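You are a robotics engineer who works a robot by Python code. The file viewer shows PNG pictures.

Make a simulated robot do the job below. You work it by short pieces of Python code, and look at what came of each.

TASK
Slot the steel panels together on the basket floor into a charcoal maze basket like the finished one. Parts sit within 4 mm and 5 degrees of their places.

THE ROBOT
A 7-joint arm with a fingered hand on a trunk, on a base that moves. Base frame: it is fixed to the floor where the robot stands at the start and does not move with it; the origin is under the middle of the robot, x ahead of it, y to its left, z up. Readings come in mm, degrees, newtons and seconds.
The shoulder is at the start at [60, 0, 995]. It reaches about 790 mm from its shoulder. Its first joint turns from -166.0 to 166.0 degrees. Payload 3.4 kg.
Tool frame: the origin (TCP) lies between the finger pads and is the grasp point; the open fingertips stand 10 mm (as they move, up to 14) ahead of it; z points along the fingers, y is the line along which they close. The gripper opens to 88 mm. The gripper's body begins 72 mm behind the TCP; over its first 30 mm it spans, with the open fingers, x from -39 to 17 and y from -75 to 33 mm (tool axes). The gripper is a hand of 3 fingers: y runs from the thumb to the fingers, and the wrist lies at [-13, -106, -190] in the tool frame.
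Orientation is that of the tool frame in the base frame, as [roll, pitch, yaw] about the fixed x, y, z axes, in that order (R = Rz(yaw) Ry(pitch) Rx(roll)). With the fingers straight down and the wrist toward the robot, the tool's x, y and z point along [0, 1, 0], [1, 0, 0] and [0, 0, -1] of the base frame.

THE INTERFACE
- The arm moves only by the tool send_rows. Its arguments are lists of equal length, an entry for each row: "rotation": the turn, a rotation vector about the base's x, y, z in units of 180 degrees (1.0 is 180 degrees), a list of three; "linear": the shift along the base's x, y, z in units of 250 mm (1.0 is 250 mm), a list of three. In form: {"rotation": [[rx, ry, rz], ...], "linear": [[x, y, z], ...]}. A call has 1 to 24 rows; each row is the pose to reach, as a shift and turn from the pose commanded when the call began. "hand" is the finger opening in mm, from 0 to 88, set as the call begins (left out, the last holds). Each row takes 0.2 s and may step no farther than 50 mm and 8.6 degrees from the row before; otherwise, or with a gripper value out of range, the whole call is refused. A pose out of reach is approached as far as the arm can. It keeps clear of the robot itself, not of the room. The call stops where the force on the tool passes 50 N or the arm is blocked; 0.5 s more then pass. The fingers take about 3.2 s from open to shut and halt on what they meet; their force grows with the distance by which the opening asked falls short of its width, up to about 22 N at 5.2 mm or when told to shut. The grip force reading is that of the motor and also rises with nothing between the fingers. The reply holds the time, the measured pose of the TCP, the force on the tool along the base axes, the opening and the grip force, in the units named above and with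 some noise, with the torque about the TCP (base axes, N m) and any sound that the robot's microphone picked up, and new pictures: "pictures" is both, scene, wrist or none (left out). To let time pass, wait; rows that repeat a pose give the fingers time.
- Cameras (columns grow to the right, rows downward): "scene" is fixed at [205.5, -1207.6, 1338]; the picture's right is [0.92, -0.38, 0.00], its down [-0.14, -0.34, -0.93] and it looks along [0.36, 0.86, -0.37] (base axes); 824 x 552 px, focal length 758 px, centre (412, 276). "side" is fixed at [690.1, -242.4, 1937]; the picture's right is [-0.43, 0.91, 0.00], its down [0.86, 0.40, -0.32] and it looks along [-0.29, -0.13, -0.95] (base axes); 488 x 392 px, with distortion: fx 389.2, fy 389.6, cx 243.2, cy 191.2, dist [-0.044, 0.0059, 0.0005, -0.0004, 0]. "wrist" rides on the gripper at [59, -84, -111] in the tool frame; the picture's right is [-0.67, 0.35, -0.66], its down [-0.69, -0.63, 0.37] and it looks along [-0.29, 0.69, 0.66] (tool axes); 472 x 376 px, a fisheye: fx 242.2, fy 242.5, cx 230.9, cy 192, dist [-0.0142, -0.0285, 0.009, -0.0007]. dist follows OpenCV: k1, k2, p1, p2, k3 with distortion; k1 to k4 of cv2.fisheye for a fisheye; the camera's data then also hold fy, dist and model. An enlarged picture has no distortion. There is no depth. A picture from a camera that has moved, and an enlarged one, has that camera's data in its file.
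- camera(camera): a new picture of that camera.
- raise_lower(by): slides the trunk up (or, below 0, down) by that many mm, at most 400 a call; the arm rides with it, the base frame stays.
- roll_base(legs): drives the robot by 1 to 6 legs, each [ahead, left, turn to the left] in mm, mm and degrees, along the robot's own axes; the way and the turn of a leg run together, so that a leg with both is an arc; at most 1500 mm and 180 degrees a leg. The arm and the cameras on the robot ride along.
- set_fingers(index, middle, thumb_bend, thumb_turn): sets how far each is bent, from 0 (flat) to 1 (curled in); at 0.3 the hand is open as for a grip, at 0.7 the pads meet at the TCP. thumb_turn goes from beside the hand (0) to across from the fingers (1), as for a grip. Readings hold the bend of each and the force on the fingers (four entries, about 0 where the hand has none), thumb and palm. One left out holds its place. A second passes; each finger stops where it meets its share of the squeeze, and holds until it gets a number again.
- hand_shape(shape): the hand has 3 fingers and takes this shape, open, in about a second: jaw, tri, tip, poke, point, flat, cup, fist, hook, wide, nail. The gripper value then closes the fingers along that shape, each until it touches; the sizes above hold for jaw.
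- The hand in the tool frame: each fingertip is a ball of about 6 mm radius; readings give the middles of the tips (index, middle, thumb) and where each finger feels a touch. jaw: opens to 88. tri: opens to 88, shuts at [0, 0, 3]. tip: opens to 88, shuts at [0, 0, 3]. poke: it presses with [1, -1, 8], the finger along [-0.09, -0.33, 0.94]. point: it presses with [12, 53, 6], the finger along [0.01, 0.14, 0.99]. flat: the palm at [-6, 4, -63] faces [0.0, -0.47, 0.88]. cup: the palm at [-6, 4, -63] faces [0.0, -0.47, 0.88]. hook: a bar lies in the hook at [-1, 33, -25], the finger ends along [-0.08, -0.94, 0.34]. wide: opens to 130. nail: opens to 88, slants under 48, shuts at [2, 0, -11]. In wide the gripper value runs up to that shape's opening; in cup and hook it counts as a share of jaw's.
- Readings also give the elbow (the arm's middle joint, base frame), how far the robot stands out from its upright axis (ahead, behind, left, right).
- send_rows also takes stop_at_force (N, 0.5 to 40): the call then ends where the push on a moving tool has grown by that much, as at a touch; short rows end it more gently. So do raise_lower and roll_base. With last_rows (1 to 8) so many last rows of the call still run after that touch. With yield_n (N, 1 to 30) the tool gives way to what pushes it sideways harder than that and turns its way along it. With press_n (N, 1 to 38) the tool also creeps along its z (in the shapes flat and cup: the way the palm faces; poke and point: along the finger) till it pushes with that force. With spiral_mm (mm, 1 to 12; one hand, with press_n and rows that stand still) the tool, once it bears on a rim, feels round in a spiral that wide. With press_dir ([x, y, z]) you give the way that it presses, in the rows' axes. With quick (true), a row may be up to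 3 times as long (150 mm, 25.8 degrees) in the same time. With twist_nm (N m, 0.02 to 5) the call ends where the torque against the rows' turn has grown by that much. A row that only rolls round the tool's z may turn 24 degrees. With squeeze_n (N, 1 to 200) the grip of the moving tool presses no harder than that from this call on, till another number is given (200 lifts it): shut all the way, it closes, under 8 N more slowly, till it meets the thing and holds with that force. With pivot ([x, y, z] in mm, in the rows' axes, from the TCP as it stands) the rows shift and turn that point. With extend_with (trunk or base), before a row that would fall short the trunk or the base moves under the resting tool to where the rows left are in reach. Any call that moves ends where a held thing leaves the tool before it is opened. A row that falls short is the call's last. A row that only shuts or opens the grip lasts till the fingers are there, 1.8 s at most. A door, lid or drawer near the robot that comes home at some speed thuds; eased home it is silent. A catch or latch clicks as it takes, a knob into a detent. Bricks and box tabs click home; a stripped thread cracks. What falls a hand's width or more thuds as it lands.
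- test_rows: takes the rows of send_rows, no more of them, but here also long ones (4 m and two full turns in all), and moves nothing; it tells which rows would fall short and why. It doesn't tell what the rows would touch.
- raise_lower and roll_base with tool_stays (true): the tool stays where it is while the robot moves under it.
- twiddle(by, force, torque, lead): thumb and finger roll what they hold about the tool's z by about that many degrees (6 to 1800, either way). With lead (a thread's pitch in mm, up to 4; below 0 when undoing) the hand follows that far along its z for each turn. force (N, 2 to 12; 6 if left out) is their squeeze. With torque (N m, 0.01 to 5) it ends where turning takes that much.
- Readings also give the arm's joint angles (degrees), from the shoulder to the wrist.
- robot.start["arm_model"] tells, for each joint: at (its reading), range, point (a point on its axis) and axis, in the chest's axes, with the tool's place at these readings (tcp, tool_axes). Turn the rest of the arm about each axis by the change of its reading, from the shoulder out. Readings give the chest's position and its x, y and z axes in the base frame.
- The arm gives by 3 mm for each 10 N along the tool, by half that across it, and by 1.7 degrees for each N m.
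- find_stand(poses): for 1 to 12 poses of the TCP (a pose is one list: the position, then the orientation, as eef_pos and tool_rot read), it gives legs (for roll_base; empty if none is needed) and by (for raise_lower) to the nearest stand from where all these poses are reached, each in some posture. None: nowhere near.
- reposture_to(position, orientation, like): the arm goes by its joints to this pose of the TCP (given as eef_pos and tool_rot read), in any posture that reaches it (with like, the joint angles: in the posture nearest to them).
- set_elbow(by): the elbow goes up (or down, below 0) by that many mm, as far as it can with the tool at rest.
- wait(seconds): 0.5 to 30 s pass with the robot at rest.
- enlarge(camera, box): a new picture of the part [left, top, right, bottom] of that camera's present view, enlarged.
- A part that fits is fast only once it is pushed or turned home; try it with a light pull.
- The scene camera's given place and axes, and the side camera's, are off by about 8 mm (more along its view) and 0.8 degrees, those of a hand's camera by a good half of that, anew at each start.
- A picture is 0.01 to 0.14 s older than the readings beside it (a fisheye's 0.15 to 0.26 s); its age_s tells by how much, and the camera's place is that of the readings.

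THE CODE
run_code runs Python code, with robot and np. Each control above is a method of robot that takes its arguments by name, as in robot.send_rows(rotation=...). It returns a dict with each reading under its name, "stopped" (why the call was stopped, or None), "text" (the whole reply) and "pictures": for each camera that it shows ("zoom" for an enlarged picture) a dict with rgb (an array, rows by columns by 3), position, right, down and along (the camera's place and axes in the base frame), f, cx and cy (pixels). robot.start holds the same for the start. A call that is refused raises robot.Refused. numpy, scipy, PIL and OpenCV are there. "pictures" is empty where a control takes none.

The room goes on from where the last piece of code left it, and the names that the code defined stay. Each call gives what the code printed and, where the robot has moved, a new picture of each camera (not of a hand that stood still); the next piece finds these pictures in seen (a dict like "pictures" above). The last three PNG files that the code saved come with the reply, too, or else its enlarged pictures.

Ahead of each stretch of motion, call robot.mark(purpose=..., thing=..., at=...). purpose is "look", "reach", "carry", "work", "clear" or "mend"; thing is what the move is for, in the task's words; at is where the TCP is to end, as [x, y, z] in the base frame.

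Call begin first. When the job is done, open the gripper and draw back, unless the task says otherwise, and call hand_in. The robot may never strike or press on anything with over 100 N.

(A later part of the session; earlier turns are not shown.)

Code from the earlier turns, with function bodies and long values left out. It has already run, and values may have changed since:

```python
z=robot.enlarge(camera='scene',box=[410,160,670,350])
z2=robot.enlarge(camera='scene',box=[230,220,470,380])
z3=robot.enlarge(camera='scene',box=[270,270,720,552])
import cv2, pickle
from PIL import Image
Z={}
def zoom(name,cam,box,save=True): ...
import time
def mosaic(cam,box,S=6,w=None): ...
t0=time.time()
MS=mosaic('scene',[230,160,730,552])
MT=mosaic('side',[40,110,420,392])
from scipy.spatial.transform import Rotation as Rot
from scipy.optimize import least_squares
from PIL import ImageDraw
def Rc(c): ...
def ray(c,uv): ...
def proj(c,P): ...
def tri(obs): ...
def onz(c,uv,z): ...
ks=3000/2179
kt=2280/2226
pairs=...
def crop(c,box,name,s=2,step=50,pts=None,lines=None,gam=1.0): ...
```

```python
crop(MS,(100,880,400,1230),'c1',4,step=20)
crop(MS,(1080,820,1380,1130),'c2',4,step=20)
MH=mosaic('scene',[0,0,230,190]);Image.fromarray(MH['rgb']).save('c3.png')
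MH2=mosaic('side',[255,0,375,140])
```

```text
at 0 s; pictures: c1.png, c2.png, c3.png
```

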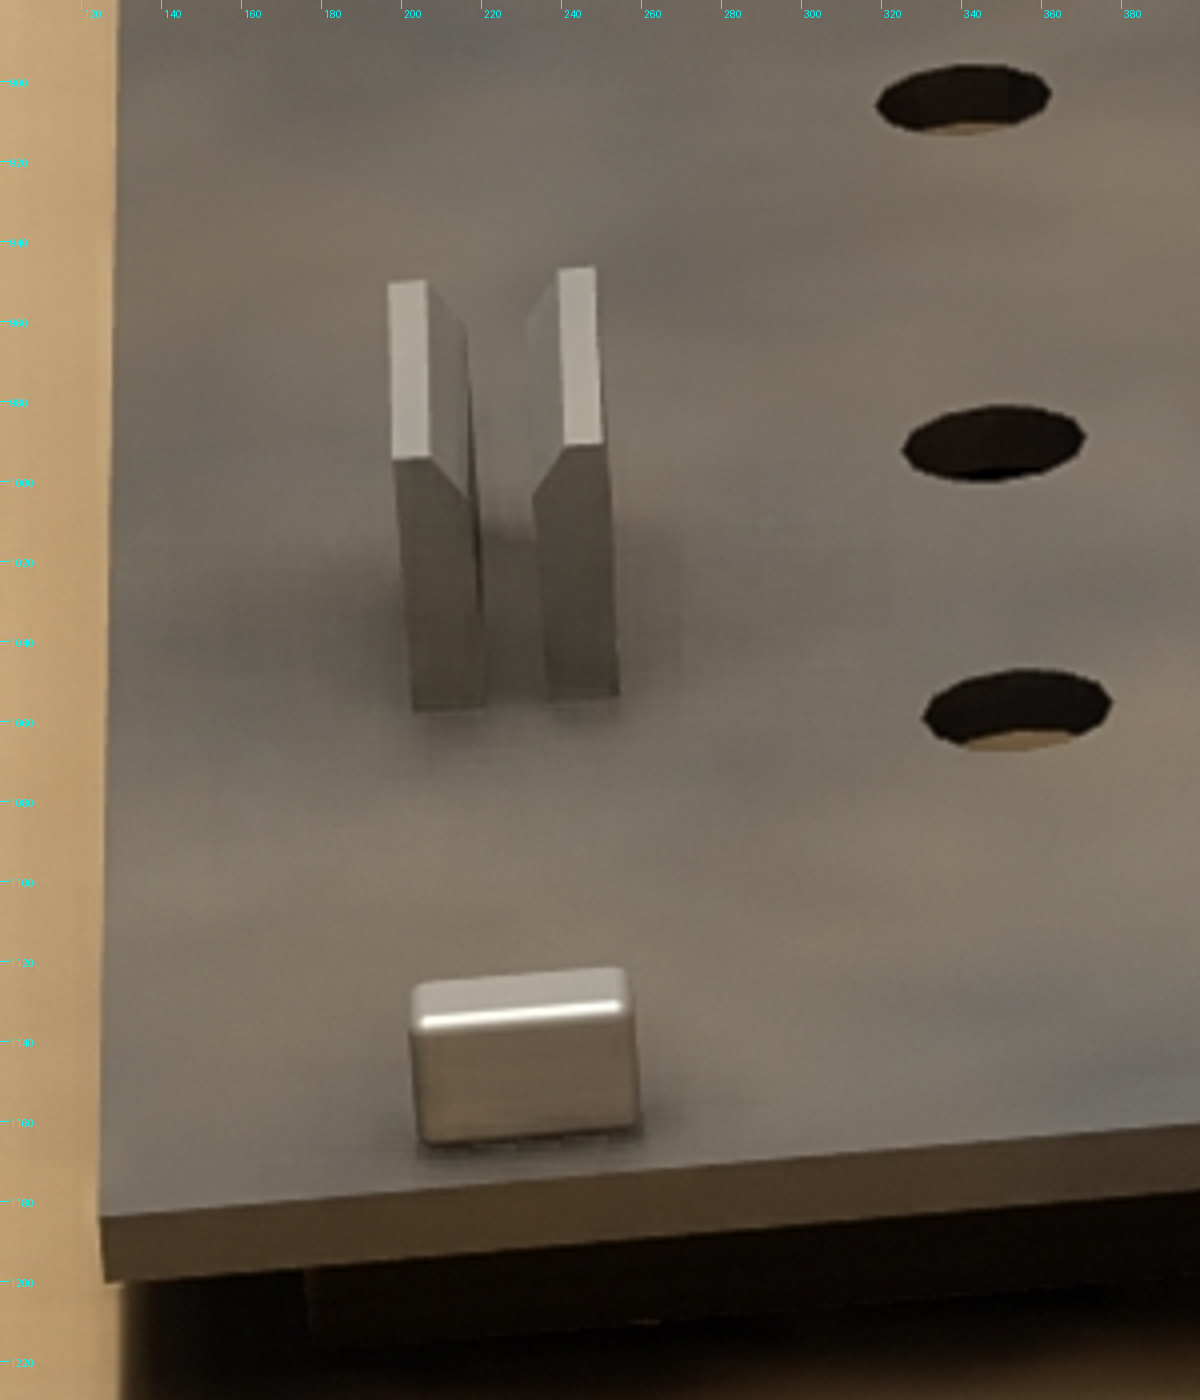

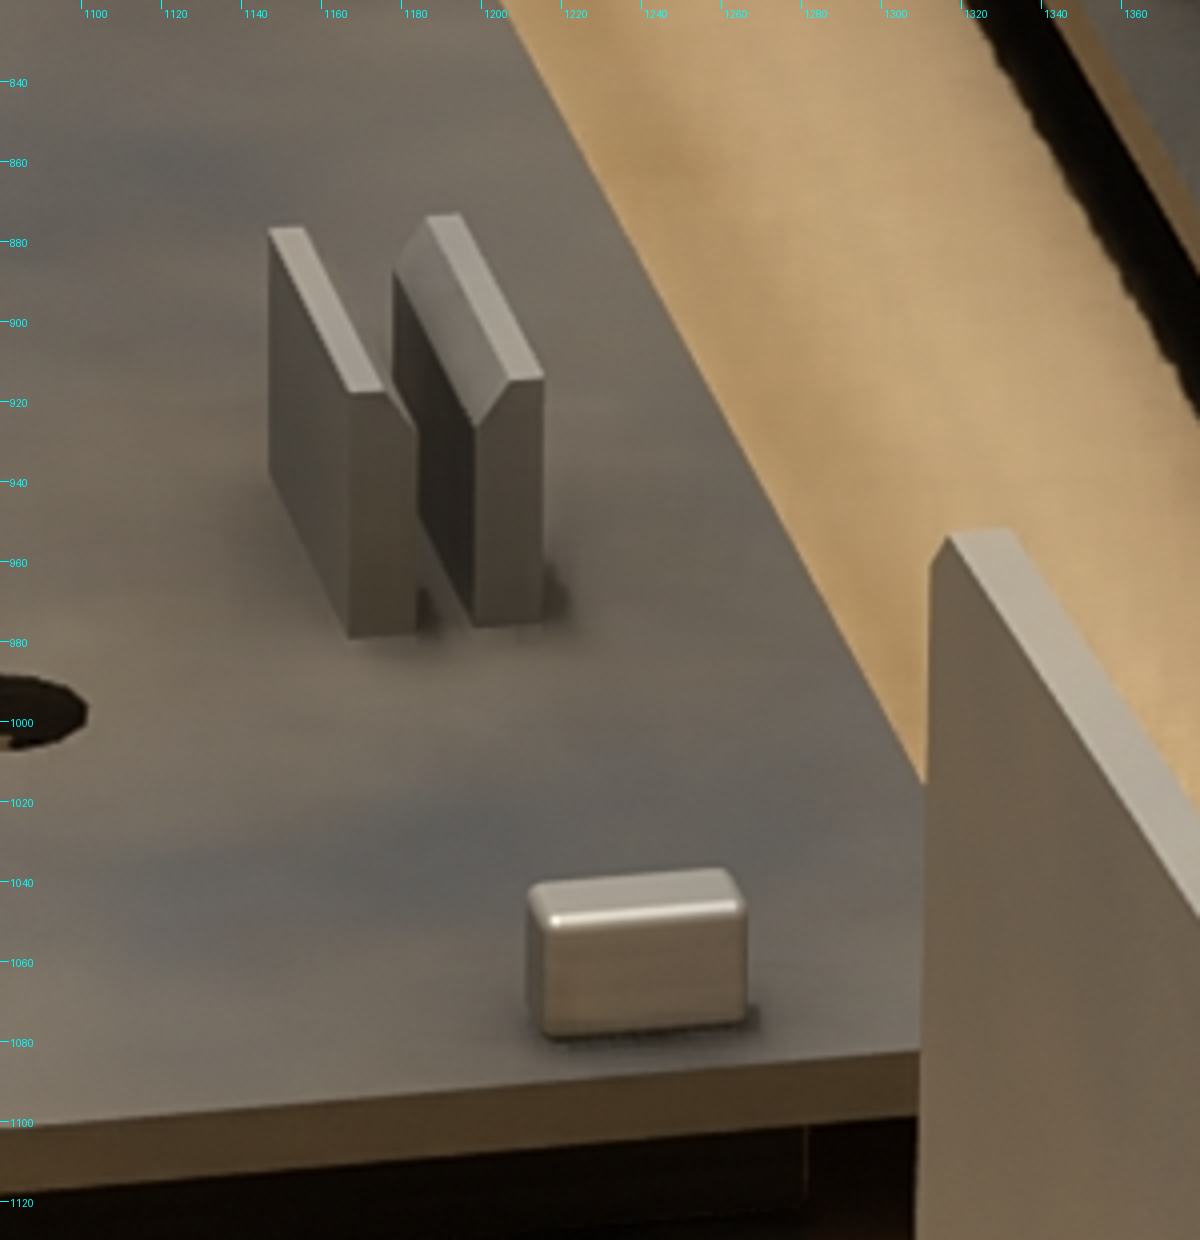

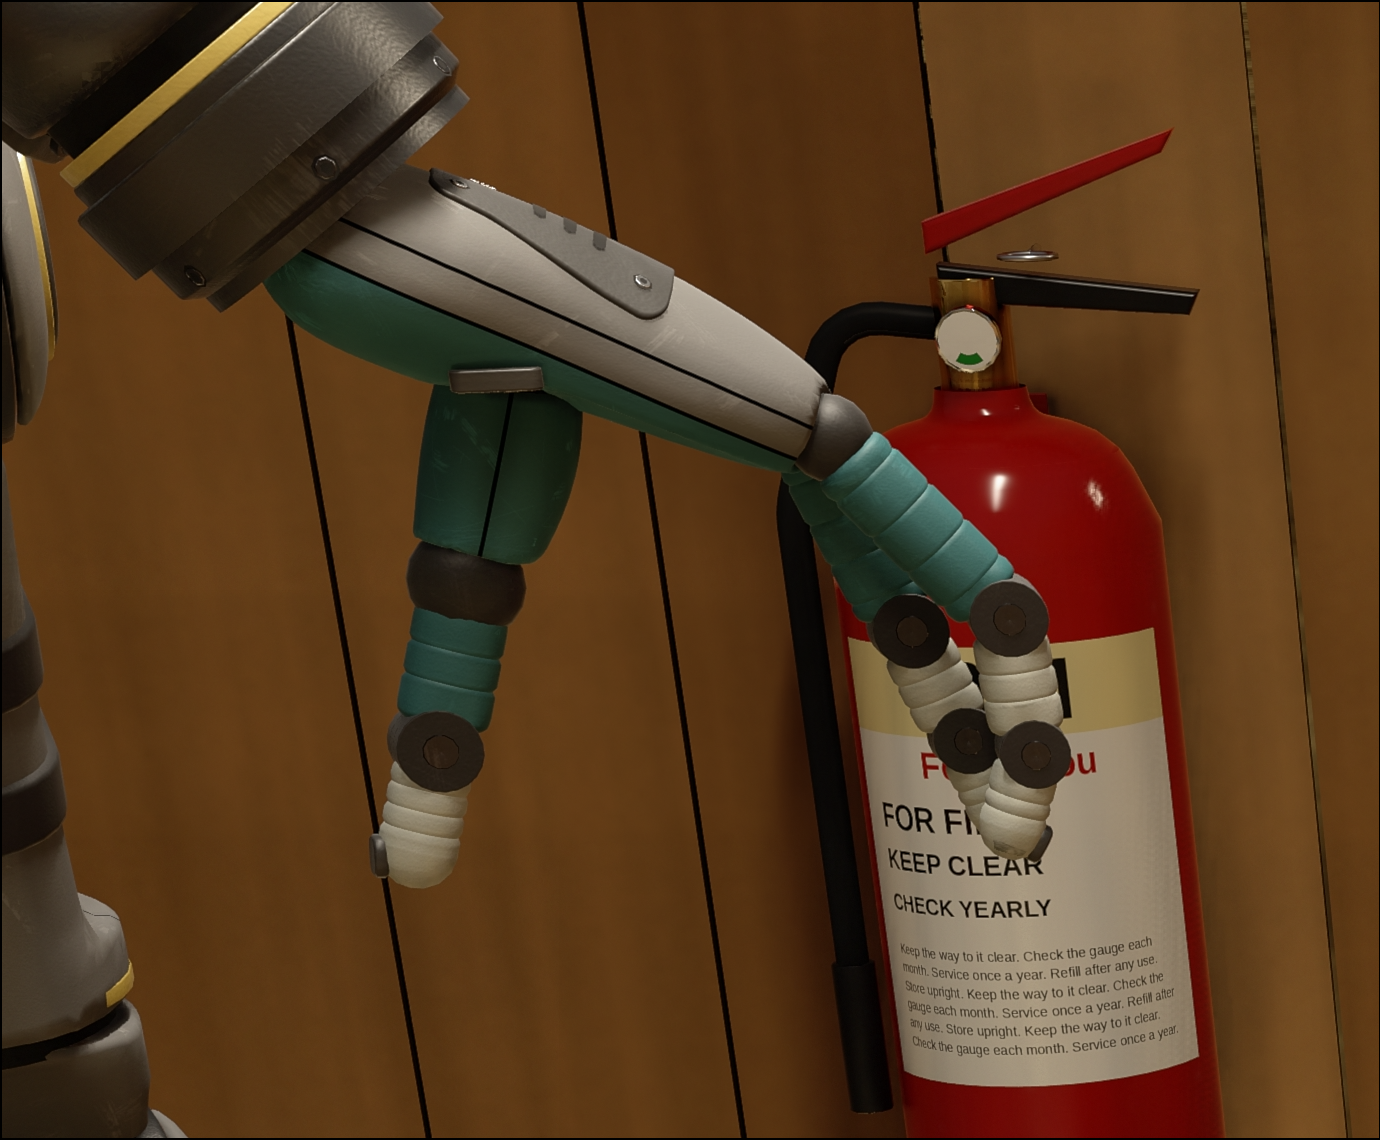

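```python
from scipy.ndimage import map_coordinates, gaussian_filter
hs=[[(257,767),(346,760),(436,753),(524,746),(611,739),(698,732),(784,724)],
[(253,719),(340,712),(426,705),(512,698),(597,692),(681,685),(764,679)],
[(247,657),(331,651),(414,644),None,(577,632),(658,626),(738,620)],
[(243,615),(324,609),(405,603),(485,597),(564,591),(643,585),(721,580)],
[(238,560),(317,555),(394,549),None,(547,538),(623,533),(698,528)],
[(235,524),(311,519),(387,513),(462,508),(536,503),(610,498),(683,493)],
[(231,476),(304,471),(377,466),None,(521,457),(592,452),(663,447)],
[(228,444),(300,439),(371,435),(441,430),(511,426),(581,421),(650,416)]]
ht=[[(1375,645),(1341,691),(1307,737),(1272,784),(1238,831),(1202,879),(1166,928)],
[(1436,689),(1403,735),(1369,782),(1335,829),(1300,877),(1264,926),(1229,975)],
[(1523,750),(1490,797),(1456,845),(1422,893),(1388,942),(1352,991),(1317,1042)],
[(1586,795),(1553,843),(1520,891),(1486,940),(1452,989),(1417,1039),(1381,1091)],
[(1676,858),(1643,907),(1610,956),(1576,1005),(1542,1056),(1507,1107),(1472,1159)],
[(1741,905),(1709,954),(1676,1003),(1642,1054),(1608,1105),(1574,1157),(1539,1209)],
[(1833,970),(1801,1020),(1768,1070),(1735,1122),(1702,1174),(1668,1227),(1634,1280)],
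[(1900,1018),(1868,1068),(1836,1120),(1803,1172),(1770,1224),(1736,1278),(1702,1332)]]
def prep(c,s=0.8):
    if 'g' not in c: c['g']=gaussian_filter(c['rgb'].astype(np.float32),(s,s,0))
    return c['g']
def samp(c,xy):
    g=prep(c);return np.stack([map_coordinates(g[...,k],[xy[...,1],xy[...,0]],order=1,mode='nearest') for k in range(3)],-1)
def holefit(c,uv,z=878,r=5.2):
    uv=np.array(uv,float)
    for it in range(3):
        P=onz(c,uv,z);a=np.linspace(0,2*np.pi,48,endpoint=False)
        E=proj(c,P+r*np.c_[np.cos(a),np.sin(a),0*a]);tn=np.roll(E,-1,0)-np.roll(E,1,0);n=np.c_[tn[:,1],-tn[:,0]];n/=np.linalg.norm(n,axis=1)[:,None]
        n*=np.sign(((E-uv)*n).sum(1))[:,None]
        s=np.arange(-2.5,2.51,.1)
        v=samp(c,E[:,None]+s[None,:,None]*n[:,None]).mean(-1);g=gaussian_filter(np.gradient(v,axis=1),(0,4))
        o=s[g.argmax(1)];w=(g.max(1)>0.3*np.median(g.max(1)))&(abs(o)<2.4)
        f=least_squares(lambda x:(n@x[:2]+x[2]-o)[w],[0,0,0],loss='cauchy',f_scale=0.3)
        uv+=f.x[:2]
    return uv,f.x[2]
HO=[]
for j in range(8):
    for i in range(7):
        a=None if hs[j][i] is None else holefit(MS,np.array(hs[j][i])*ks)[0]
        b,dr=holefit(MT,np.array(ht[j][i])*kt)
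        HO.append((i,j,a,b))
PP=np.array([np.r_[i,j,tri([(MS,a),(MT,b)])[0],tri([(MS,a),(MT,b)])[1][0]] for i,j,a,b in HO if a is not None])
print(PP[PP[:,0]==0]);print(PP[PP[:,1]==0])
print(np.linalg.norm(np.diff(PP[PP[:,0]==0][:,2:5],axis=0),axis=1),np.linalg.norm(np.diff(PP[PP[:,1]==0][:,2:5],axis=0),axis=1))
def Rtool(r): return Rot.from_euler('xyz',r['tool_rot'],degrees=True).as_matrix()
def tips(r): return np.array(r['eef_pos'])+np.array(r['fingertips'])@Rtool(r).T
T0=tips(robot.start);print(T0)
crop(MH,(300,550,1150,950),'c1',1.8,pts=proj(MH,T0))
crop(MH2,(0,400,400,840),'c2',3,pts=proj(MH2,T0),step=20)
```

```text
[[   0.      0.    410.94 -276.01  877.29    0.47]
 [   0.      1.    418.08 -241.13  877.67    0.31]
 [   0.      2.    428.14 -192.55  878.05    0.15]
 [   0.      3.    435.38 -157.62  878.32    0.07]
 [   0.      4.    445.41 -109.1   878.69    0.1 ]
 [   0.      5.    452.65  -74.21  878.94    0.19]
 [   0.      6.    462.61  -25.86  879.34    0.38]
 [   0.      7.    469.82    8.9   879.62    0.47]]
[[   0.      0.    410.94 -276.01  877.29    0.47]
 [   1.      0.    438.26 -281.61  877.31    0.19]
 [   2.      0.    465.66 -287.19  877.33    0.04]
 [   3.      0.    493.08 -292.78  877.3     0.26]
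 [   4.      0.    520.5  -298.37  877.26    0.49]
 [   5.      0.    547.91 -303.94  877.23    0.72]
 [   6.      0.    575.36 -309.53  877.19    0.94]]
[35.61 49.61 35.67 49.55 35.63 49.37 35.5 ] [27.89 27.96 27.98 27.98 27.97 28.01]
[[ 280.59 -324.21 1163.3 ]
 [ 281.32 -339.51 1162.6 ]
 [ 181.   -330.29 1164.8 ]]
at 0 s; pictures: c1.png, c2.png
```

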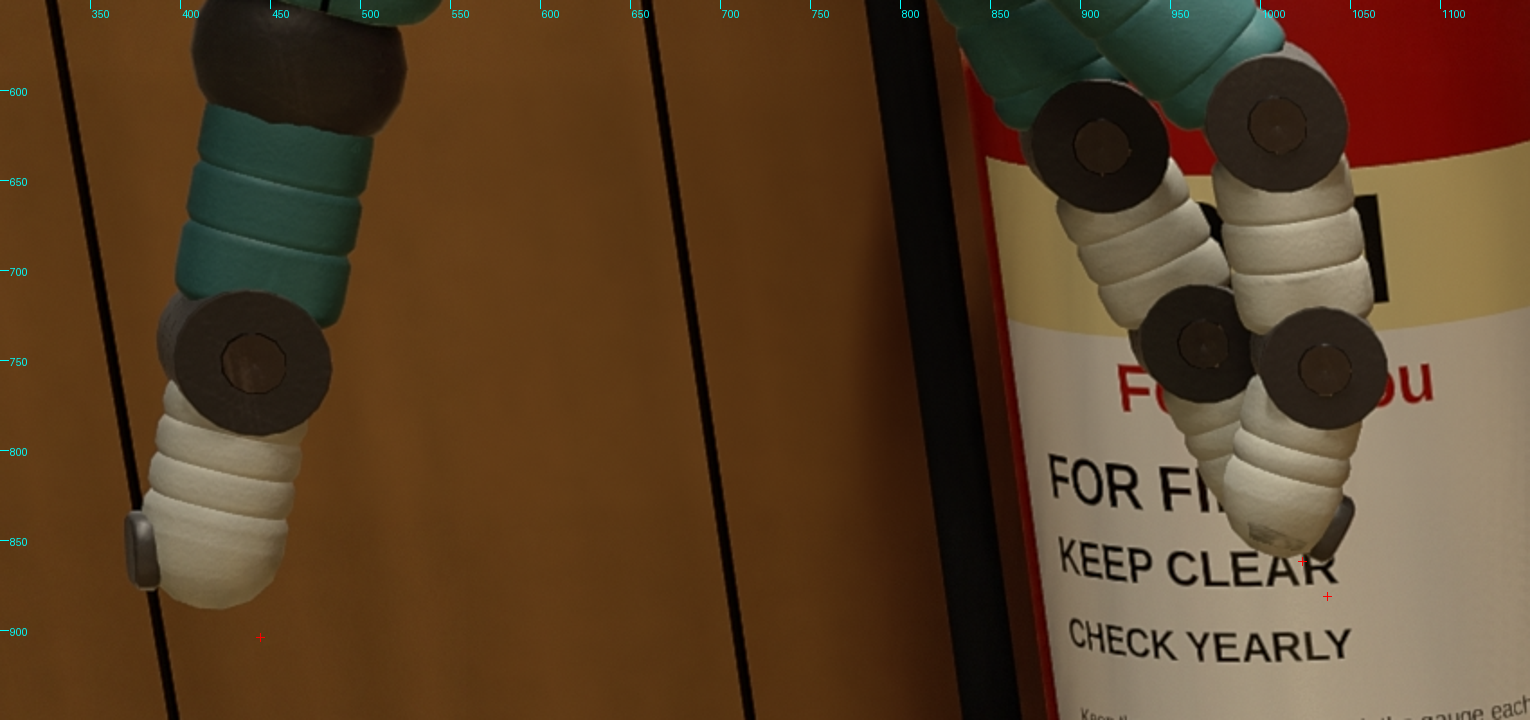

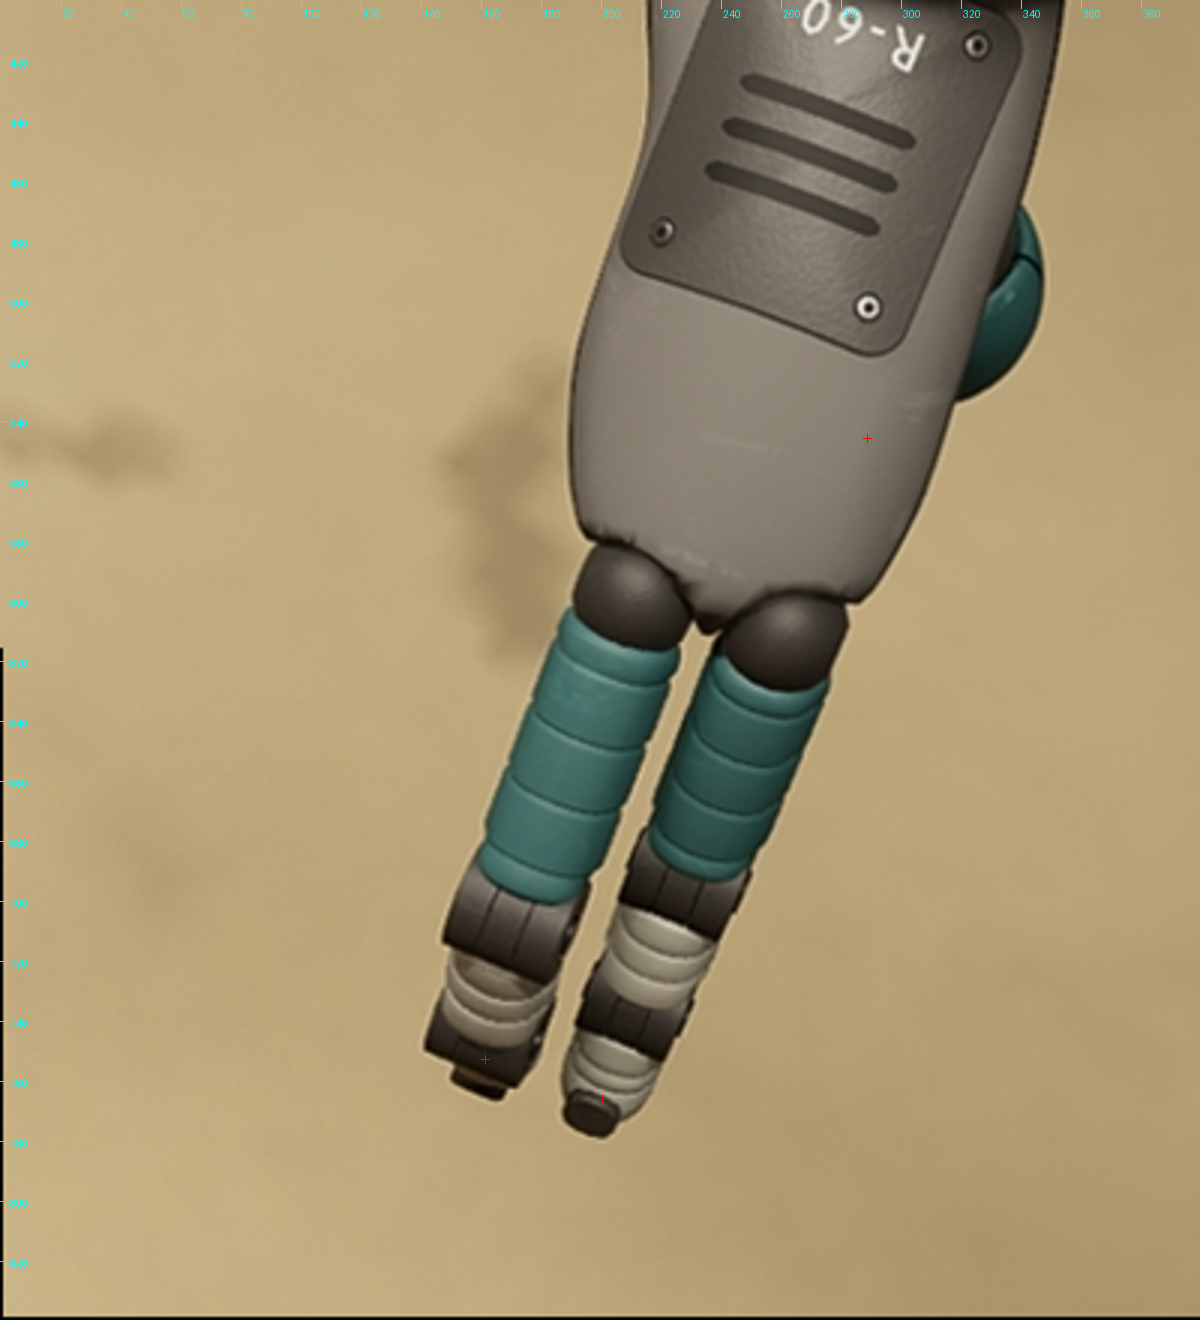

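```python
P0={c:robot.start['pictures'][c] for c in ('scene','side')}
CAL={'scene':np.zeros(6),'side':np.zeros(6)}
for m,n in((MS,'scene'),(MT,'side'),(MH,'scene'),(MH2,'side')): m['cam']=n
def cal(c,x=None):
    x=CAL[c['cam']] if x is None else x
    b=P0[c['cam']];R=Rc(b)@Rot.from_rotvec(np.radians(x[3:])).as_matrix().T
    c['position']=b['position']+x[:3];c['right'],c['down'],c['along']=R;return c
names=[k for k in pairs if not k.startswith('floor')]
tipobs=[(MH,2,(421,850)),(MH,1,(1012.8,826)),(MH2,0,(202,761.7))]
def Rz(a): return Rot.from_euler('z',a,degrees=True).as_matrix()
def res(x):
    for m in(MS,MH):cal(m,x[:6])
    for m in(MT,MH2):cal(m,x[6:12])
    fc=x[12:15];R=Rz(x[15]);du=x[16];vs=np.r_[-x[17:21][::-1],x[17:21]];zt=x[21];zm=x[22]
    r=[x[:3]/5,x[3:6]/.5,x[6:9]/5,x[9:12]/.5]
    Pq=np.array([fc+R@[(i-3)*du,vs[j],0] for i,j,a,b in HO]);pa=proj(MS,Pq);pb=proj(MT,Pq)
    for k,(i,j,a,b) in enumerate(HO):
        if a is not None:r.append((pa[k]-a)/.5)
        r.append((pb[k]-b)/.5)
    for k,n in enumerate(names):
        P=np.r_[x[23+2*k:25+2*k],zm if n.startswith('model') else zt]
        r.append((proj(MS,P)[0]-np.array(pairs[n][0])*ks)/1.2);r.append((proj(MT,P)[0]-np.array(pairs[n][1])*kt)/1.)
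    for m,k,uv in tipobs:r.append((proj(m,T0[k])[0]-uv)/4)
    return np.concatenate(r)
x0=np.r_[np.zeros(12),522,-150,878,-11.6,28,25,60,110,145,965,977,np.concatenate([tri([(MS,np.array(pairs[n][0])*ks),(MT,np.array(pairs[n][1])*kt)])[0][:2] for n in names])]
f=least_squares(res,x0,loss='soft_l1');x=f.x;r=res(x)
print(x[:12],x[12:23],np.sqrt((r**2).mean()));print(r[-6:]*4);print(r[-6-4*len(names):-6].reshape(-1,4))
print(np.sqrt(np.diag(np.linalg.inv(f.jac.T@f.jac)))[:23])
CAL['scene']=x[:6].copy();CAL['side']=x[6:12].copy()
Q=dict(zip(names,x[23:].reshape(-1,2)))
for n in('b1','b2','b3','eA','eB','L2','L1'):
    a,b=Q[n+' -y'],Q[n+' +y'];print(n,(a+b)/2,np.linalg.norm(a-b),np.degrees(np.arctan2(*(b-a)[::-1]))-90)
FC=x[12:15].copy();FY=x[15];ZT=x[21]
def fl(P): return (np.array(P)-FC)@Rz(FY)
for n,uv in dict(c1=(1346,503),c2=(2057,996),c3=(1743,1511),c4=(1009,949)).items(): print(n,fl(onz(MT,np.array(uv)*kt,FC[2])))
```

```text
[ 2.71  1.55 -9.75 -0.04  0.03  0.    7.86  0.57  2.89 -0.23  0.19 -0.39] [ 524.76 -151.41  868.76  -11.86   28.07   25.07   61.16  111.28  147.35  959.68  968.15] 0.6177727217660525
[-1.69 -0.94  4.11  1.34  1.62 -0.36]
[[ 0.04  0.65  0.82  0.83]
 [-0.42 -0.41 -1.27  0.39]
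 [ 0.27  0.31  1.23 -0.11]
 [-0.29 -0.84 -1.36 -0.06]
 [-0.11 -0.12 -0.33  0.04]
 [-0.09 -2.54 -1.01 -0.68]
 [-0.1   0.4   0.16  0.79]
 [-0.14  0.4   0.    0.42]
 [-0.22 -0.32 -1.27 -0.13]
 [-0.82 -0.14 -7.66  0.75]
 [-0.06 -0.17 -0.36 -0.19]
 [-0.28  0.42 -0.2   0.49]
 [-0.01 -0.05 -0.1  -0.07]
 [-0.62  1.28 -0.42  1.38]
 [ 2.02 -0.29  2.53 -1.65]
 [-0.22  0.37 -0.16  0.21]]
[4.06 3.94 0.94 0.02 0.02 0.26 3.04 2.51 3.6  0.07 0.11 0.26 1.8  2.12 1.54 0.27 0.13 0.13 0.29 0.51 0.68 1.18 1.19]
b1 [ 361.14 -581.47] 164.5815348922434 -10.93724120903721
b2 [ 410.35 -590.79] 164.57070469580376 -10.90380172998455
b3 [ 459.76 -600.03] 164.8786659210902 -10.917236203291324
eA [ 533.92 -614.62] 253.9072394012663 -9.563167562104567
eB [ 558.14 -619.13] 254.3642595482869 -10.817220954812
L2 [ 607.26 -628.8 ] 374.1245946195369 -10.790559805813814
L1 [ 656.6  -638.16] 373.01067545133884 -10.746428491482646
c1 [-134.99 -200.5    -0.  ]
c2 [-135.61  200.12   -0.  ]
c3 [134.56 200.24  -0.  ]
c4 [ 135.29 -199.98   -0.  ]
at 0 s; pictures: none, as the robot has not moved
```

```python
def res2(x): return np.r_[res(x),(x[16]-28)/.005,(x[17:21]-[25,61,111,147])/.05]
f=least_squares(res2,x,loss='soft_l1');x=f.x;r=res(x)
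print(x[:12],x[12:23],r[-6:]*4)
CAL['scene']=x[:6].copy();CAL['side']=x[6:12].copy()
Q=dict(zip(names,x[23:].reshape(-1,2)));FC=x[12:15].copy();FY=x[15];ZT=x[21]
def ortho(c,O,U,V,ur,vr,s=4,name=None,step=10,gam=.8):
    u=np.arange(ur[0],ur[1],1/s);v=np.arange(vr[1],vr[0],-1/s)
    P=np.array(O)+u[None,:,None]*np.array(U)+v[:,None,None]*np.array(V)
    q=proj(c,P.reshape(-1,3)).reshape(len(v),len(u),2).astype(np.float32)
    a=cv2.remap(c['rgb'],q[...,0],q[...,1],cv2.INTER_CUBIC);a=(255*(a/255.)**gam).astype(np.uint8)
    im=Image.fromarray(a);d=ImageDraw.Draw(im)
    for t in range(int(np.ceil(ur[0]/step))*step,int(ur[1]),step):
        X=(t-ur[0])*s;d.line([(X,0),(X,7)],fill='cyan');d.text((X-8,8),str(t),fill='cyan')
    for t in range(int(np.ceil(vr[0]/step))*step,int(vr[1]),step):
        Y=(vr[1]-t)*s;d.line([(0,Y),(7,Y)],fill='cyan');d.text((9,Y-5),str(t),fill='cyan')
    if name: im.save(name+'.png')
    return im
def stack(ims,name,hor=False):
    if hor:
        o=Image.new('RGB',(sum(i.width for i in ims),max(i.height for i in ims)));x=0
        for i in ims:o.paste(i,(x,0));x+=i.width
    else:
        o=Image.new('RGB',(max(i.width for i in ims),sum(i.height for i in ims)));y=0
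        for i in ims:o.paste(i,(0,y));y+=i.height
    o.save(name+'.png')
RK={}
for n in('b1','b2','b3','eA','eB','L2','L1'):
    a,b=Q[n+' -y'],Q[n+' +y'];RK[n]=(np.r_[(a+b)/2,ZT],np.degrees(np.arctan2(*(b-a)[::-1])));print(n,RK[n],np.linalg.norm(a-b))
stack([ortho(MT,RK[n][0],Rz(RK[n][1])[:,0],Rz(RK[n][1])[:,1],(-200,200),(-10,12)) for n in RK],'c1')
stack([ortho(MS,RK[n][0]+2*Rz(RK[n][1])[:,1],Rz(RK[n][1])[:,0],[0,0,1],(-200,200),(-110,12),s=3.5) for n in ('L2','L1','eA','b3')],'c2')
ortho(MT,FC+[0,0,16],Rz(FY)[:,1],-Rz(FY)[:,0],(-210,210),(-145,145),name='c3')
```

```text
[  2.89   3.46 -10.08  -0.04   0.03   0.01   6.81   0.36   1.03  -0.24   0.2   -0.38] [ 523.99 -151.97  869.51  -11.85   28.     25.     61.01  111.    147.    960.21  968.65] [-2.18 -0.86  4.91  1.38  1.88  0.13]
b1 (array([ 360.85, -581.02,  960.21]), np.float64(79.07312578028031)) 164.1898570663093
b2 (array([ 409.94, -590.3 ,  960.21]), np.float64(79.10657316309295)) 164.17961425561603
b3 (array([ 459.24, -599.52,  960.21]), np.float64(79.0933426272684)) 164.48865728134984
eA (array([ 533.22, -614.06,  960.21]), np.float64(80.44766102336942)) 253.30373412075
eB (array([ 557.39, -618.55,  960.21]), np.float64(79.1936195260596)) 253.75718593056655
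L2 (array([ 606.39, -628.19,  960.21]), np.float64(79.22052437018583)) 373.23555692588013
L1 (array([ 655.62, -637.52,  960.21]), np.float64(79.2647271940614)) 372.1271877742611
at 0 s; pictures: c1.png, c2.png, c3.png
```

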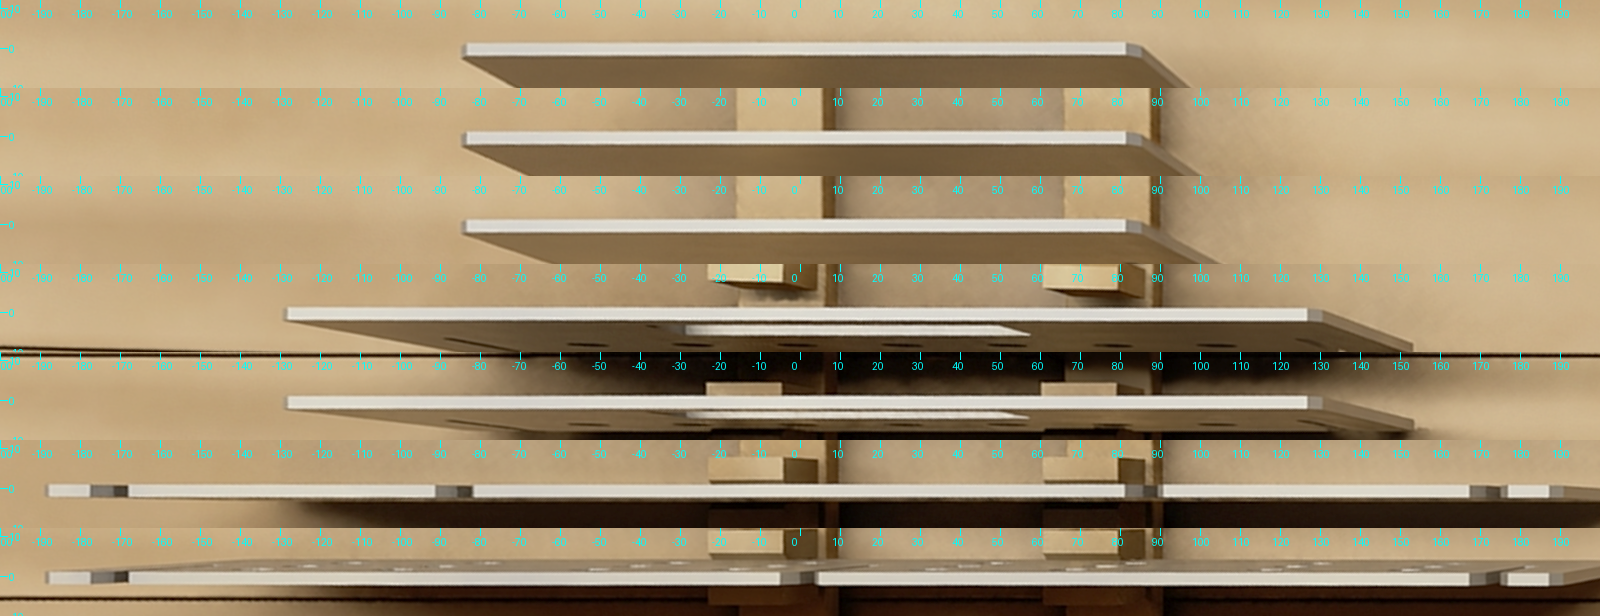

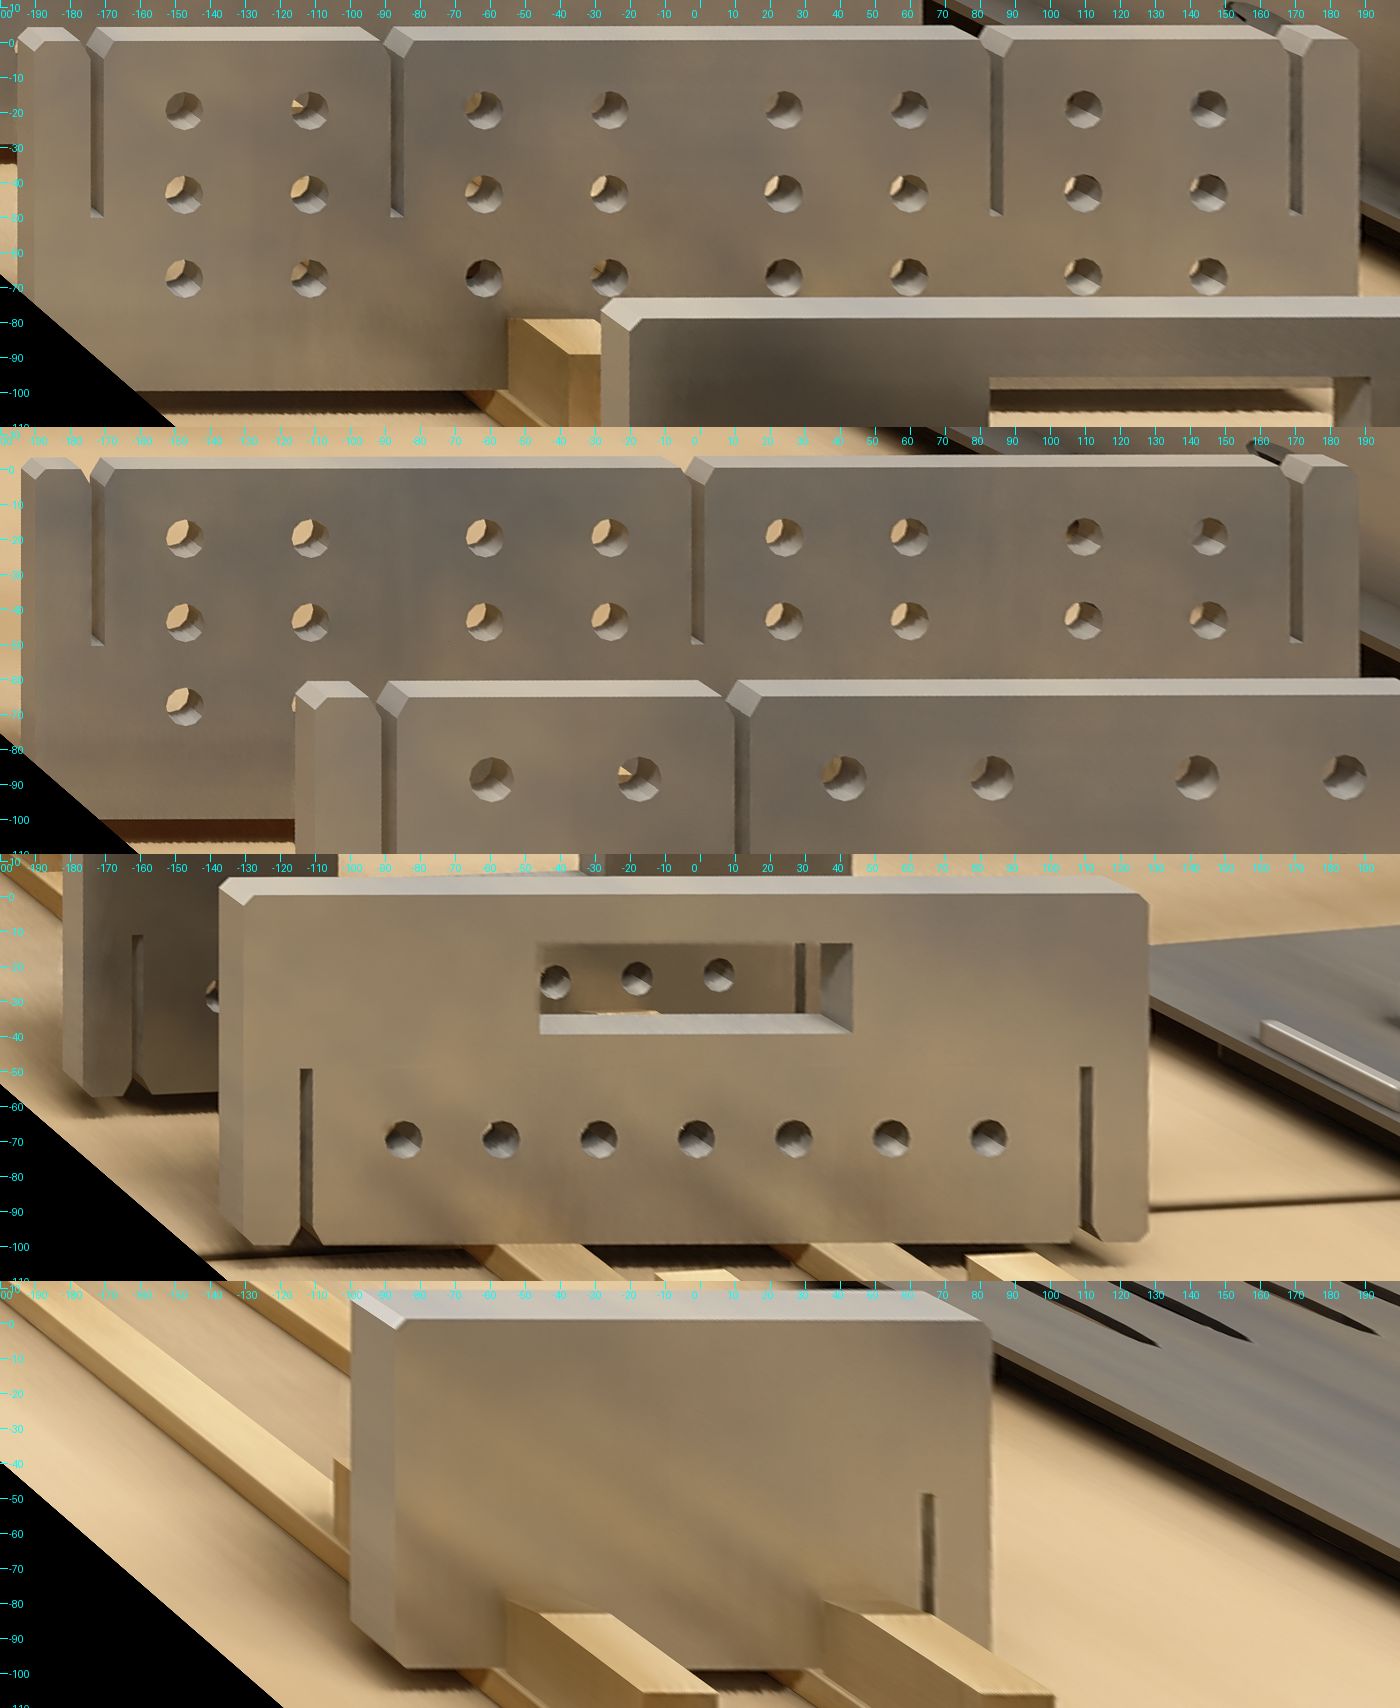

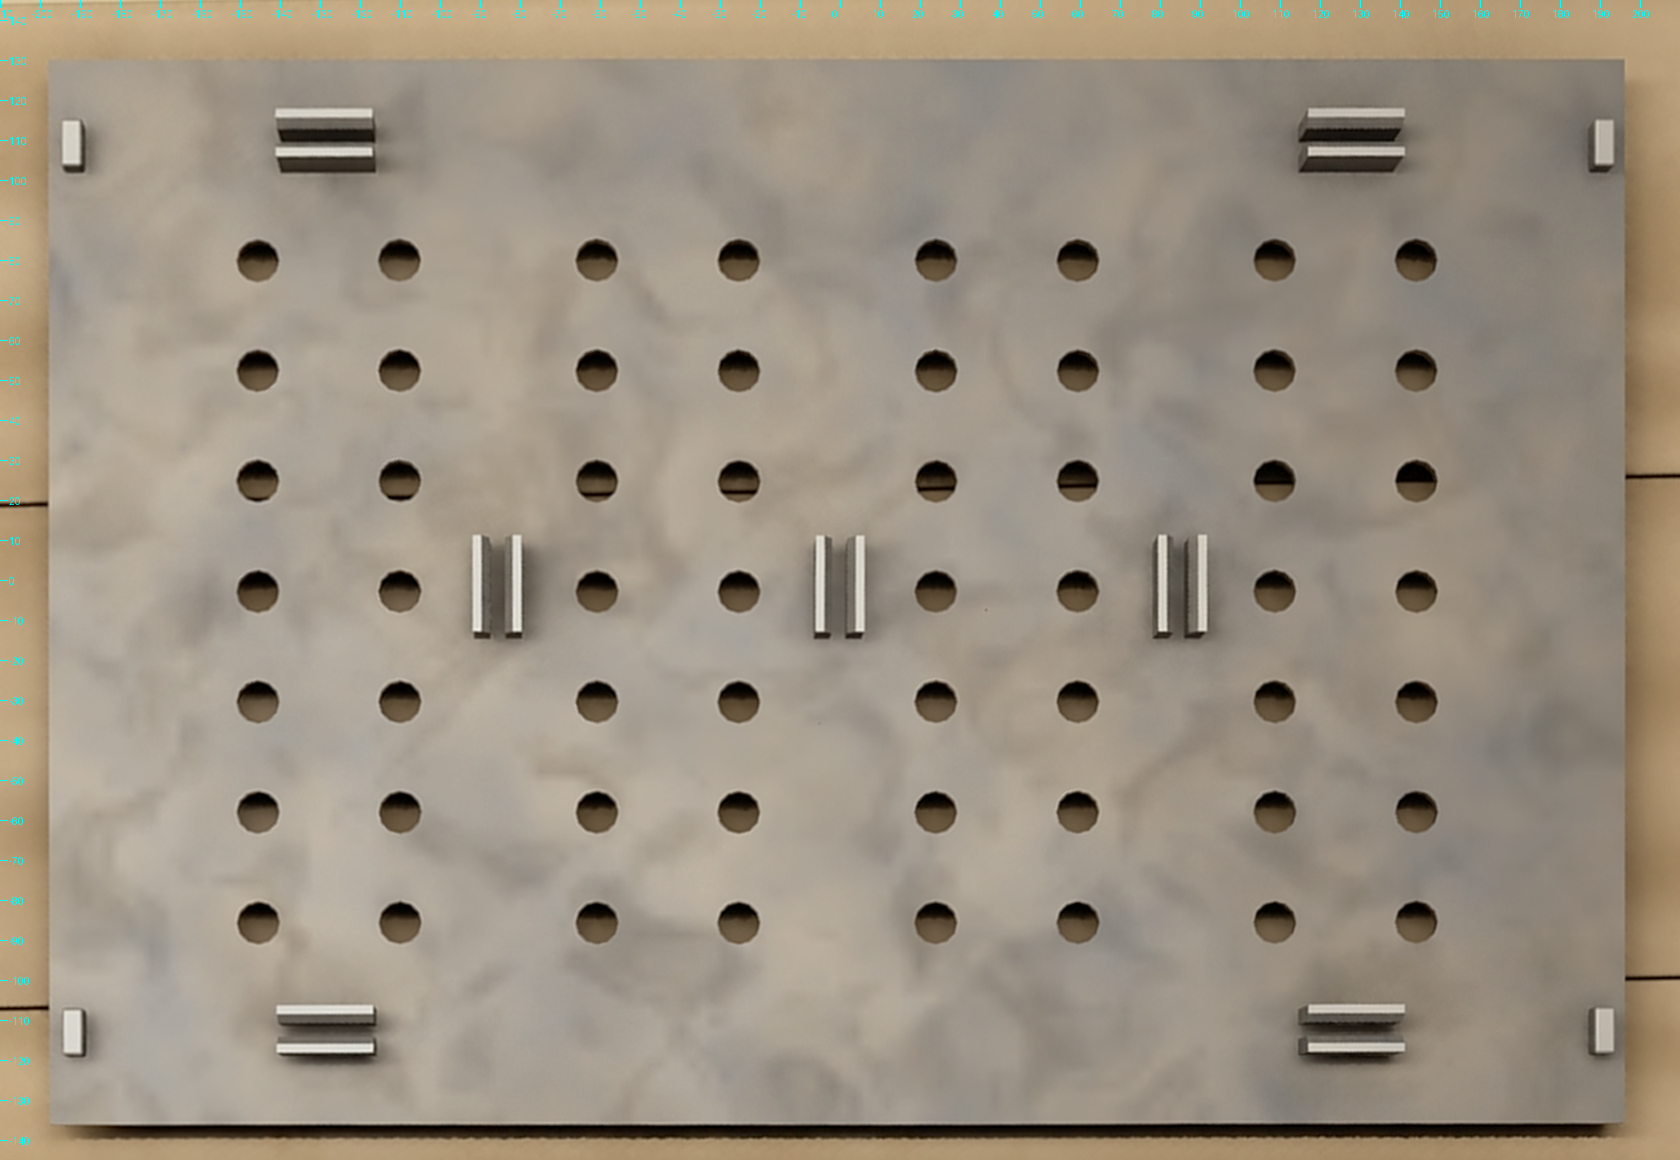

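```python
AM=robot.start['arm_model'];AT=np.array(AM['at']);RNG=np.array(AM['range']);AP=np.array(AM['point']);AX=np.array(AM['axis']);AX/=np.linalg.norm(AX,axis=1)[:,None]
def fk(q,allp=False):
    R=np.eye(3);t=np.zeros(3);ps=[]
    for i in range(7):
        ps.append(R@AP[i]+t)
        Ri=Rot.from_rotvec(AX[i]*np.radians(q[i]-AT[i])).as_matrix()
        t=t+R@(AP[i]-Ri@AP[i]);R=R@Ri
    o=(R@np.array(AM['tcp'])+t,R@np.array(AM['tool_axes']).T)
    return o+(np.array(ps),) if allp else o
def RT(yaw): return Rot.from_euler('xyz',[180,0,yaw],degrees=True).as_matrix()
def ik(p,R,chest,q0):
    def e(q):
        a,b=fk(q);return np.r_[a+chest-p,200*Rot.from_matrix(b@R.T).as_rotvec(),0.02*(q-q0)]
    s=least_squares(e,np.clip(q0,RNG[:,0]+1,RNG[:,1]-1),bounds=(RNG[:,0],RNG[:,1]));return s.x,np.linalg.norm(s.fun[:6])
def FW(u,v,z): return FC+Rz(FY)@np.array([u,v,z])
PL={'L1':(FW(112,0,100),FY+90),'L2':(FW(-112,0,100),FY+90),'eA':(FW(0,172,100),FY+180),'eB':(FW(0,-172,100),FY+180),'b1':(FW(-45,86,100),FY+180),'b2':(FW(45,0,100),FY),'b3':(FW(-45,-86,100),FY+180)}
print([onz(MT,np.array(u)*kt,852) for u in((646,0),(2226,1056),(505,0),(0,548))])
poses=[list(RK[n][0]+[0,0,dz])+[180,0,RK[n][1]] for n,dz in(('L1',-20),('L1',130),('b1',-20),('b1',130))]+[list(p+[0,0,-20])+[180,0,y] for p,y in PL.values()]
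poses=[[float(v) for v in p] for p in poses]
print(robot.find_stand(poses=poses)['text'])
for ch in([0,-330,994],[40,-330,1060],[40,-280,1060]):
    print(ch)
    for D in(RK,PL):
        for n,(p,y) in D.items():
            q,e=ik(p+[0,0,-20],RT(y),np.array(ch),AT);q2,e2=ik(p+[0,0,120],RT(y),np.array(ch),q);print(n,np.round(q),round(e,1),np.round(q2),round(e2,1))
zoom('c1','side',[270,0,488,280]);zoom('c2','wrist',[0,60,330,376]);zoom('c3','scene',[0,200,300,552]);
```

```text
[array([ 241.66, -779.72,  852.  ]), array([421.58, 155.63, 852.  ]), array([ 273.61, -849.1 ,  852.  ]), array([ 647.77, -920.65,  852.  ])]
legs: [[300.0, -375.0, 0.0]]
by: -100.0
[0, -330, 994]
b1 [ 60.  -2.   8. 122.  41.  38. -69.] 0.0 [ 62.  -8.   9. 102.  29.  60. -50.] 0.0
b2 [ 54.   6.   8. 113.  36.  35. -60.] 0.0 [ 53.   1.   7.  92.  24.  57. -43.] 0.0
b3 [ 45.  15.   4. 102.  31.  35. -52.] 0.0 [ 43.  10.   2.  81.  21.  57. -37.] 0.0
eA [ 35.  29.  -3.  81.  29.  40. -45.] 0.0 [ 33.  28.  -7.  56.  23.  63. -33.] 0.0
eB [ 32.  34.  -6.  73.  28.  41. -41.] 0.0 [ 31.  36. -10.  45.  23.  67. -30.] 0.0
L2 [ 28.  48. -10.  52.  28.  49. -35.] 0.0 [ 31.  55. -15.  14.  28.  75. -23.] 13.1
L1 [ 30.  69. -15.  14.  29.  61. -25.] 9.6 [ 29.  57. -20.  14.  32.  66. -22.] 41.4
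L1 [-36.  40. -27.  67.  -2.  44.  32.] 0.0 [-27.  46. -24.  28.   2.  75.  26.] 0.1
L2 [ 67. -69.  72. 118.  61.  58.   2.] 0.0 [ 74. -60.  59.  97.  50.  76.   5.] 0.0
eA [-24.  55.   7.  37.  24.  66. -57.] 0.0 [-26.  55.   2.  14.  27.  81. -47.] 27.1
eB [ 32.  23.  24.  90.  30.  70. -99.] 0.0 [ 30.  21.  24.  67.  28.  91. -85.] 0.0
b1 [ -3.  30.  25.  81.  23.  52. -67.] 0.0 [ -8.  30.  23.  54.  18.  75. -53.] 0.0
b2 [-34.  70. -42.  14.   6. 115. 115.] 19.8 [-38.  54. -44.  20.   0. 115. 107.] 57.1
b3 [ 27.  16.  30. 101.  33.  60. -92.] 0.0 [ 26.  12.  30.  79.  30.  81. -77.] 0.0
[40, -330, 1060]
b1 [ 62.   1.   5. 133.  56.  32. -92.] 0.0 [ 67. -12.   8. 118.  36.  53. -65.] 0.0
b2 [ 58.   8.   7. 124.  52.  28. -83.] 0.0 [ 60.  -4.   8. 110.  32.  49. -57.] 0.0
b3 [ 52.  16.   7. 114.  46.  26. -73.] 0.0 [ 51.   4.   5. 100.  28.  47. -49.] 0.0
eA [ 41.  28.   1.  96.  39.  29. -61.] 0.0 [ 37.  19.  -4.  82.  26.  49. -43.] 0.0
eB [ 37.  32.  -2.  90.  37.  30. -55.] 0.0 [ 33.  24.  -8.  75.  26.  50. -40.] 0.0
L2 [ 32.  42.  -6.  74.  34.  35. -48.] 0.0 [ 30.  37. -12.  56.  27.  56. -35.] 0.0
L1 [ 29.  55. -10.  52.  32.  43. -40.] 0.0 [ 32.  61. -15.  14.  29.  71. -25.] 2.6
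L1 [-54.  41. -46.  87.  15.  30.  25.] 0.1 [-53.  33. -50.  70.  11.  52.  24.] 0.0
L2 [ 57. -70.  80. 130.  65.  48.   5.] 0.0 [ 59. -65.  60. 115.  50.  67.   7.] 0.0
eA [-18.  46.  16.  67.  22.  46. -63.] 0.0 [-22.  43.  14.  45.  19.  68. -51.] 0.0
eB [  37.   21.   26.  106.   33.   59. -109.] 0.0 [ 37.  11.  26.  92.  33.  80. -96.] 0.0
b1 [  1.  28.  29.  98.  27.  38. -74.] 0.0 [ -1.  19.  28.  83.  23.  59. -61.] 0.0
b2 [-46.  63. -42.  44.   5. 101. 119.] 0.0 [-42.  55. -43.  30.   0. 115. 112.] 17.2
b3 [  30.   14.   32.  117.   39.   49. -103.] 0.0 [ 31.   2.  32. 102.  37.  72. -89.] 0.0
[40, -280, 1060]
b1 [ 64.   9.   2. 122.  53.  36. -93.] 0.0 [ 65.  -2.   3. 108.  35.  55. -67.] 0.0
b2 [ 60.  16.   4. 114.  50.  33. -84.] 0.0 [ 58.   5.   2. 100.  33.  52. -60.] 0.0
b3 [ 54.  22.   3. 104.  45.  32. -75.] 0.0 [ 50.  13.  -1.  90.  30.  51. -54.] 0.0
eA [ 44.  35.  -1.  85.  39.  35. -63.] 0.0 [ 41.  28.  -7.  70.  30.  55. -48.] 0.0
eB [ 41.  39.  -4.  78.  37.  36. -58.] 0.0 [ 38.  33.  -9.  62.  29.  56. -44.] 0.0
L2 [ 37.  50.  -7.  60.  35.  42. -49.] 0.0 [ 36.  49. -12.  35.  30.  65. -36.] 0.0
L1 [ 35.  70. -11.  24.  32.  55. -37.] 0.1 [ 36.  63. -16.  14.  33.  67. -30.] 21.2
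L1 [-48.  37. -44.  92.  17.  27.  17.] 0.1 [-49.  29. -49.  76.  11.  49.  18.] 0.0
L2 [ 57. -63.  77. 138.  65.  42.  -4.] 0.0 [ 58. -62.  55. 121.  48.  64.  -1.] 0.0
eA [-10.  41.  20.  76.  24.  46. -69.] 0.0 [-13.  36.  18.  57.  20.  66. -57.] 0.0
eB [  40.   24.   23.  102.   31.   64. -113.] 0.0 [  41.   15.   23.   87.   31.   84. -101.] 0.0
b1 [ 10.  25.  31. 103.  30.  40. -82.] 0.0 [  9.  15.  31.  88.  27.  61. -68.] 0.0
b2 [-47.  57. -44.  58.   2.  92. 115.] 0.0 [-39.  54. -45.  32.   0. 115. 106.] 2.0
b3 [  35.   15.   29.  116.   38.   55. -108.] 0.0 [ 36.   3.  29. 101.  37.  77. -95.] 0.0
c1 (392, 488, 3) 531.2 133.9 268.2
c2 (472, 472, 3) 110.1 235.8 235.8
c3 (552, 824, 3) 1189.2 646.1 119.2
at 0 s; pictures: scene, wrist, side, c1.png, c2.png, c3.png
```

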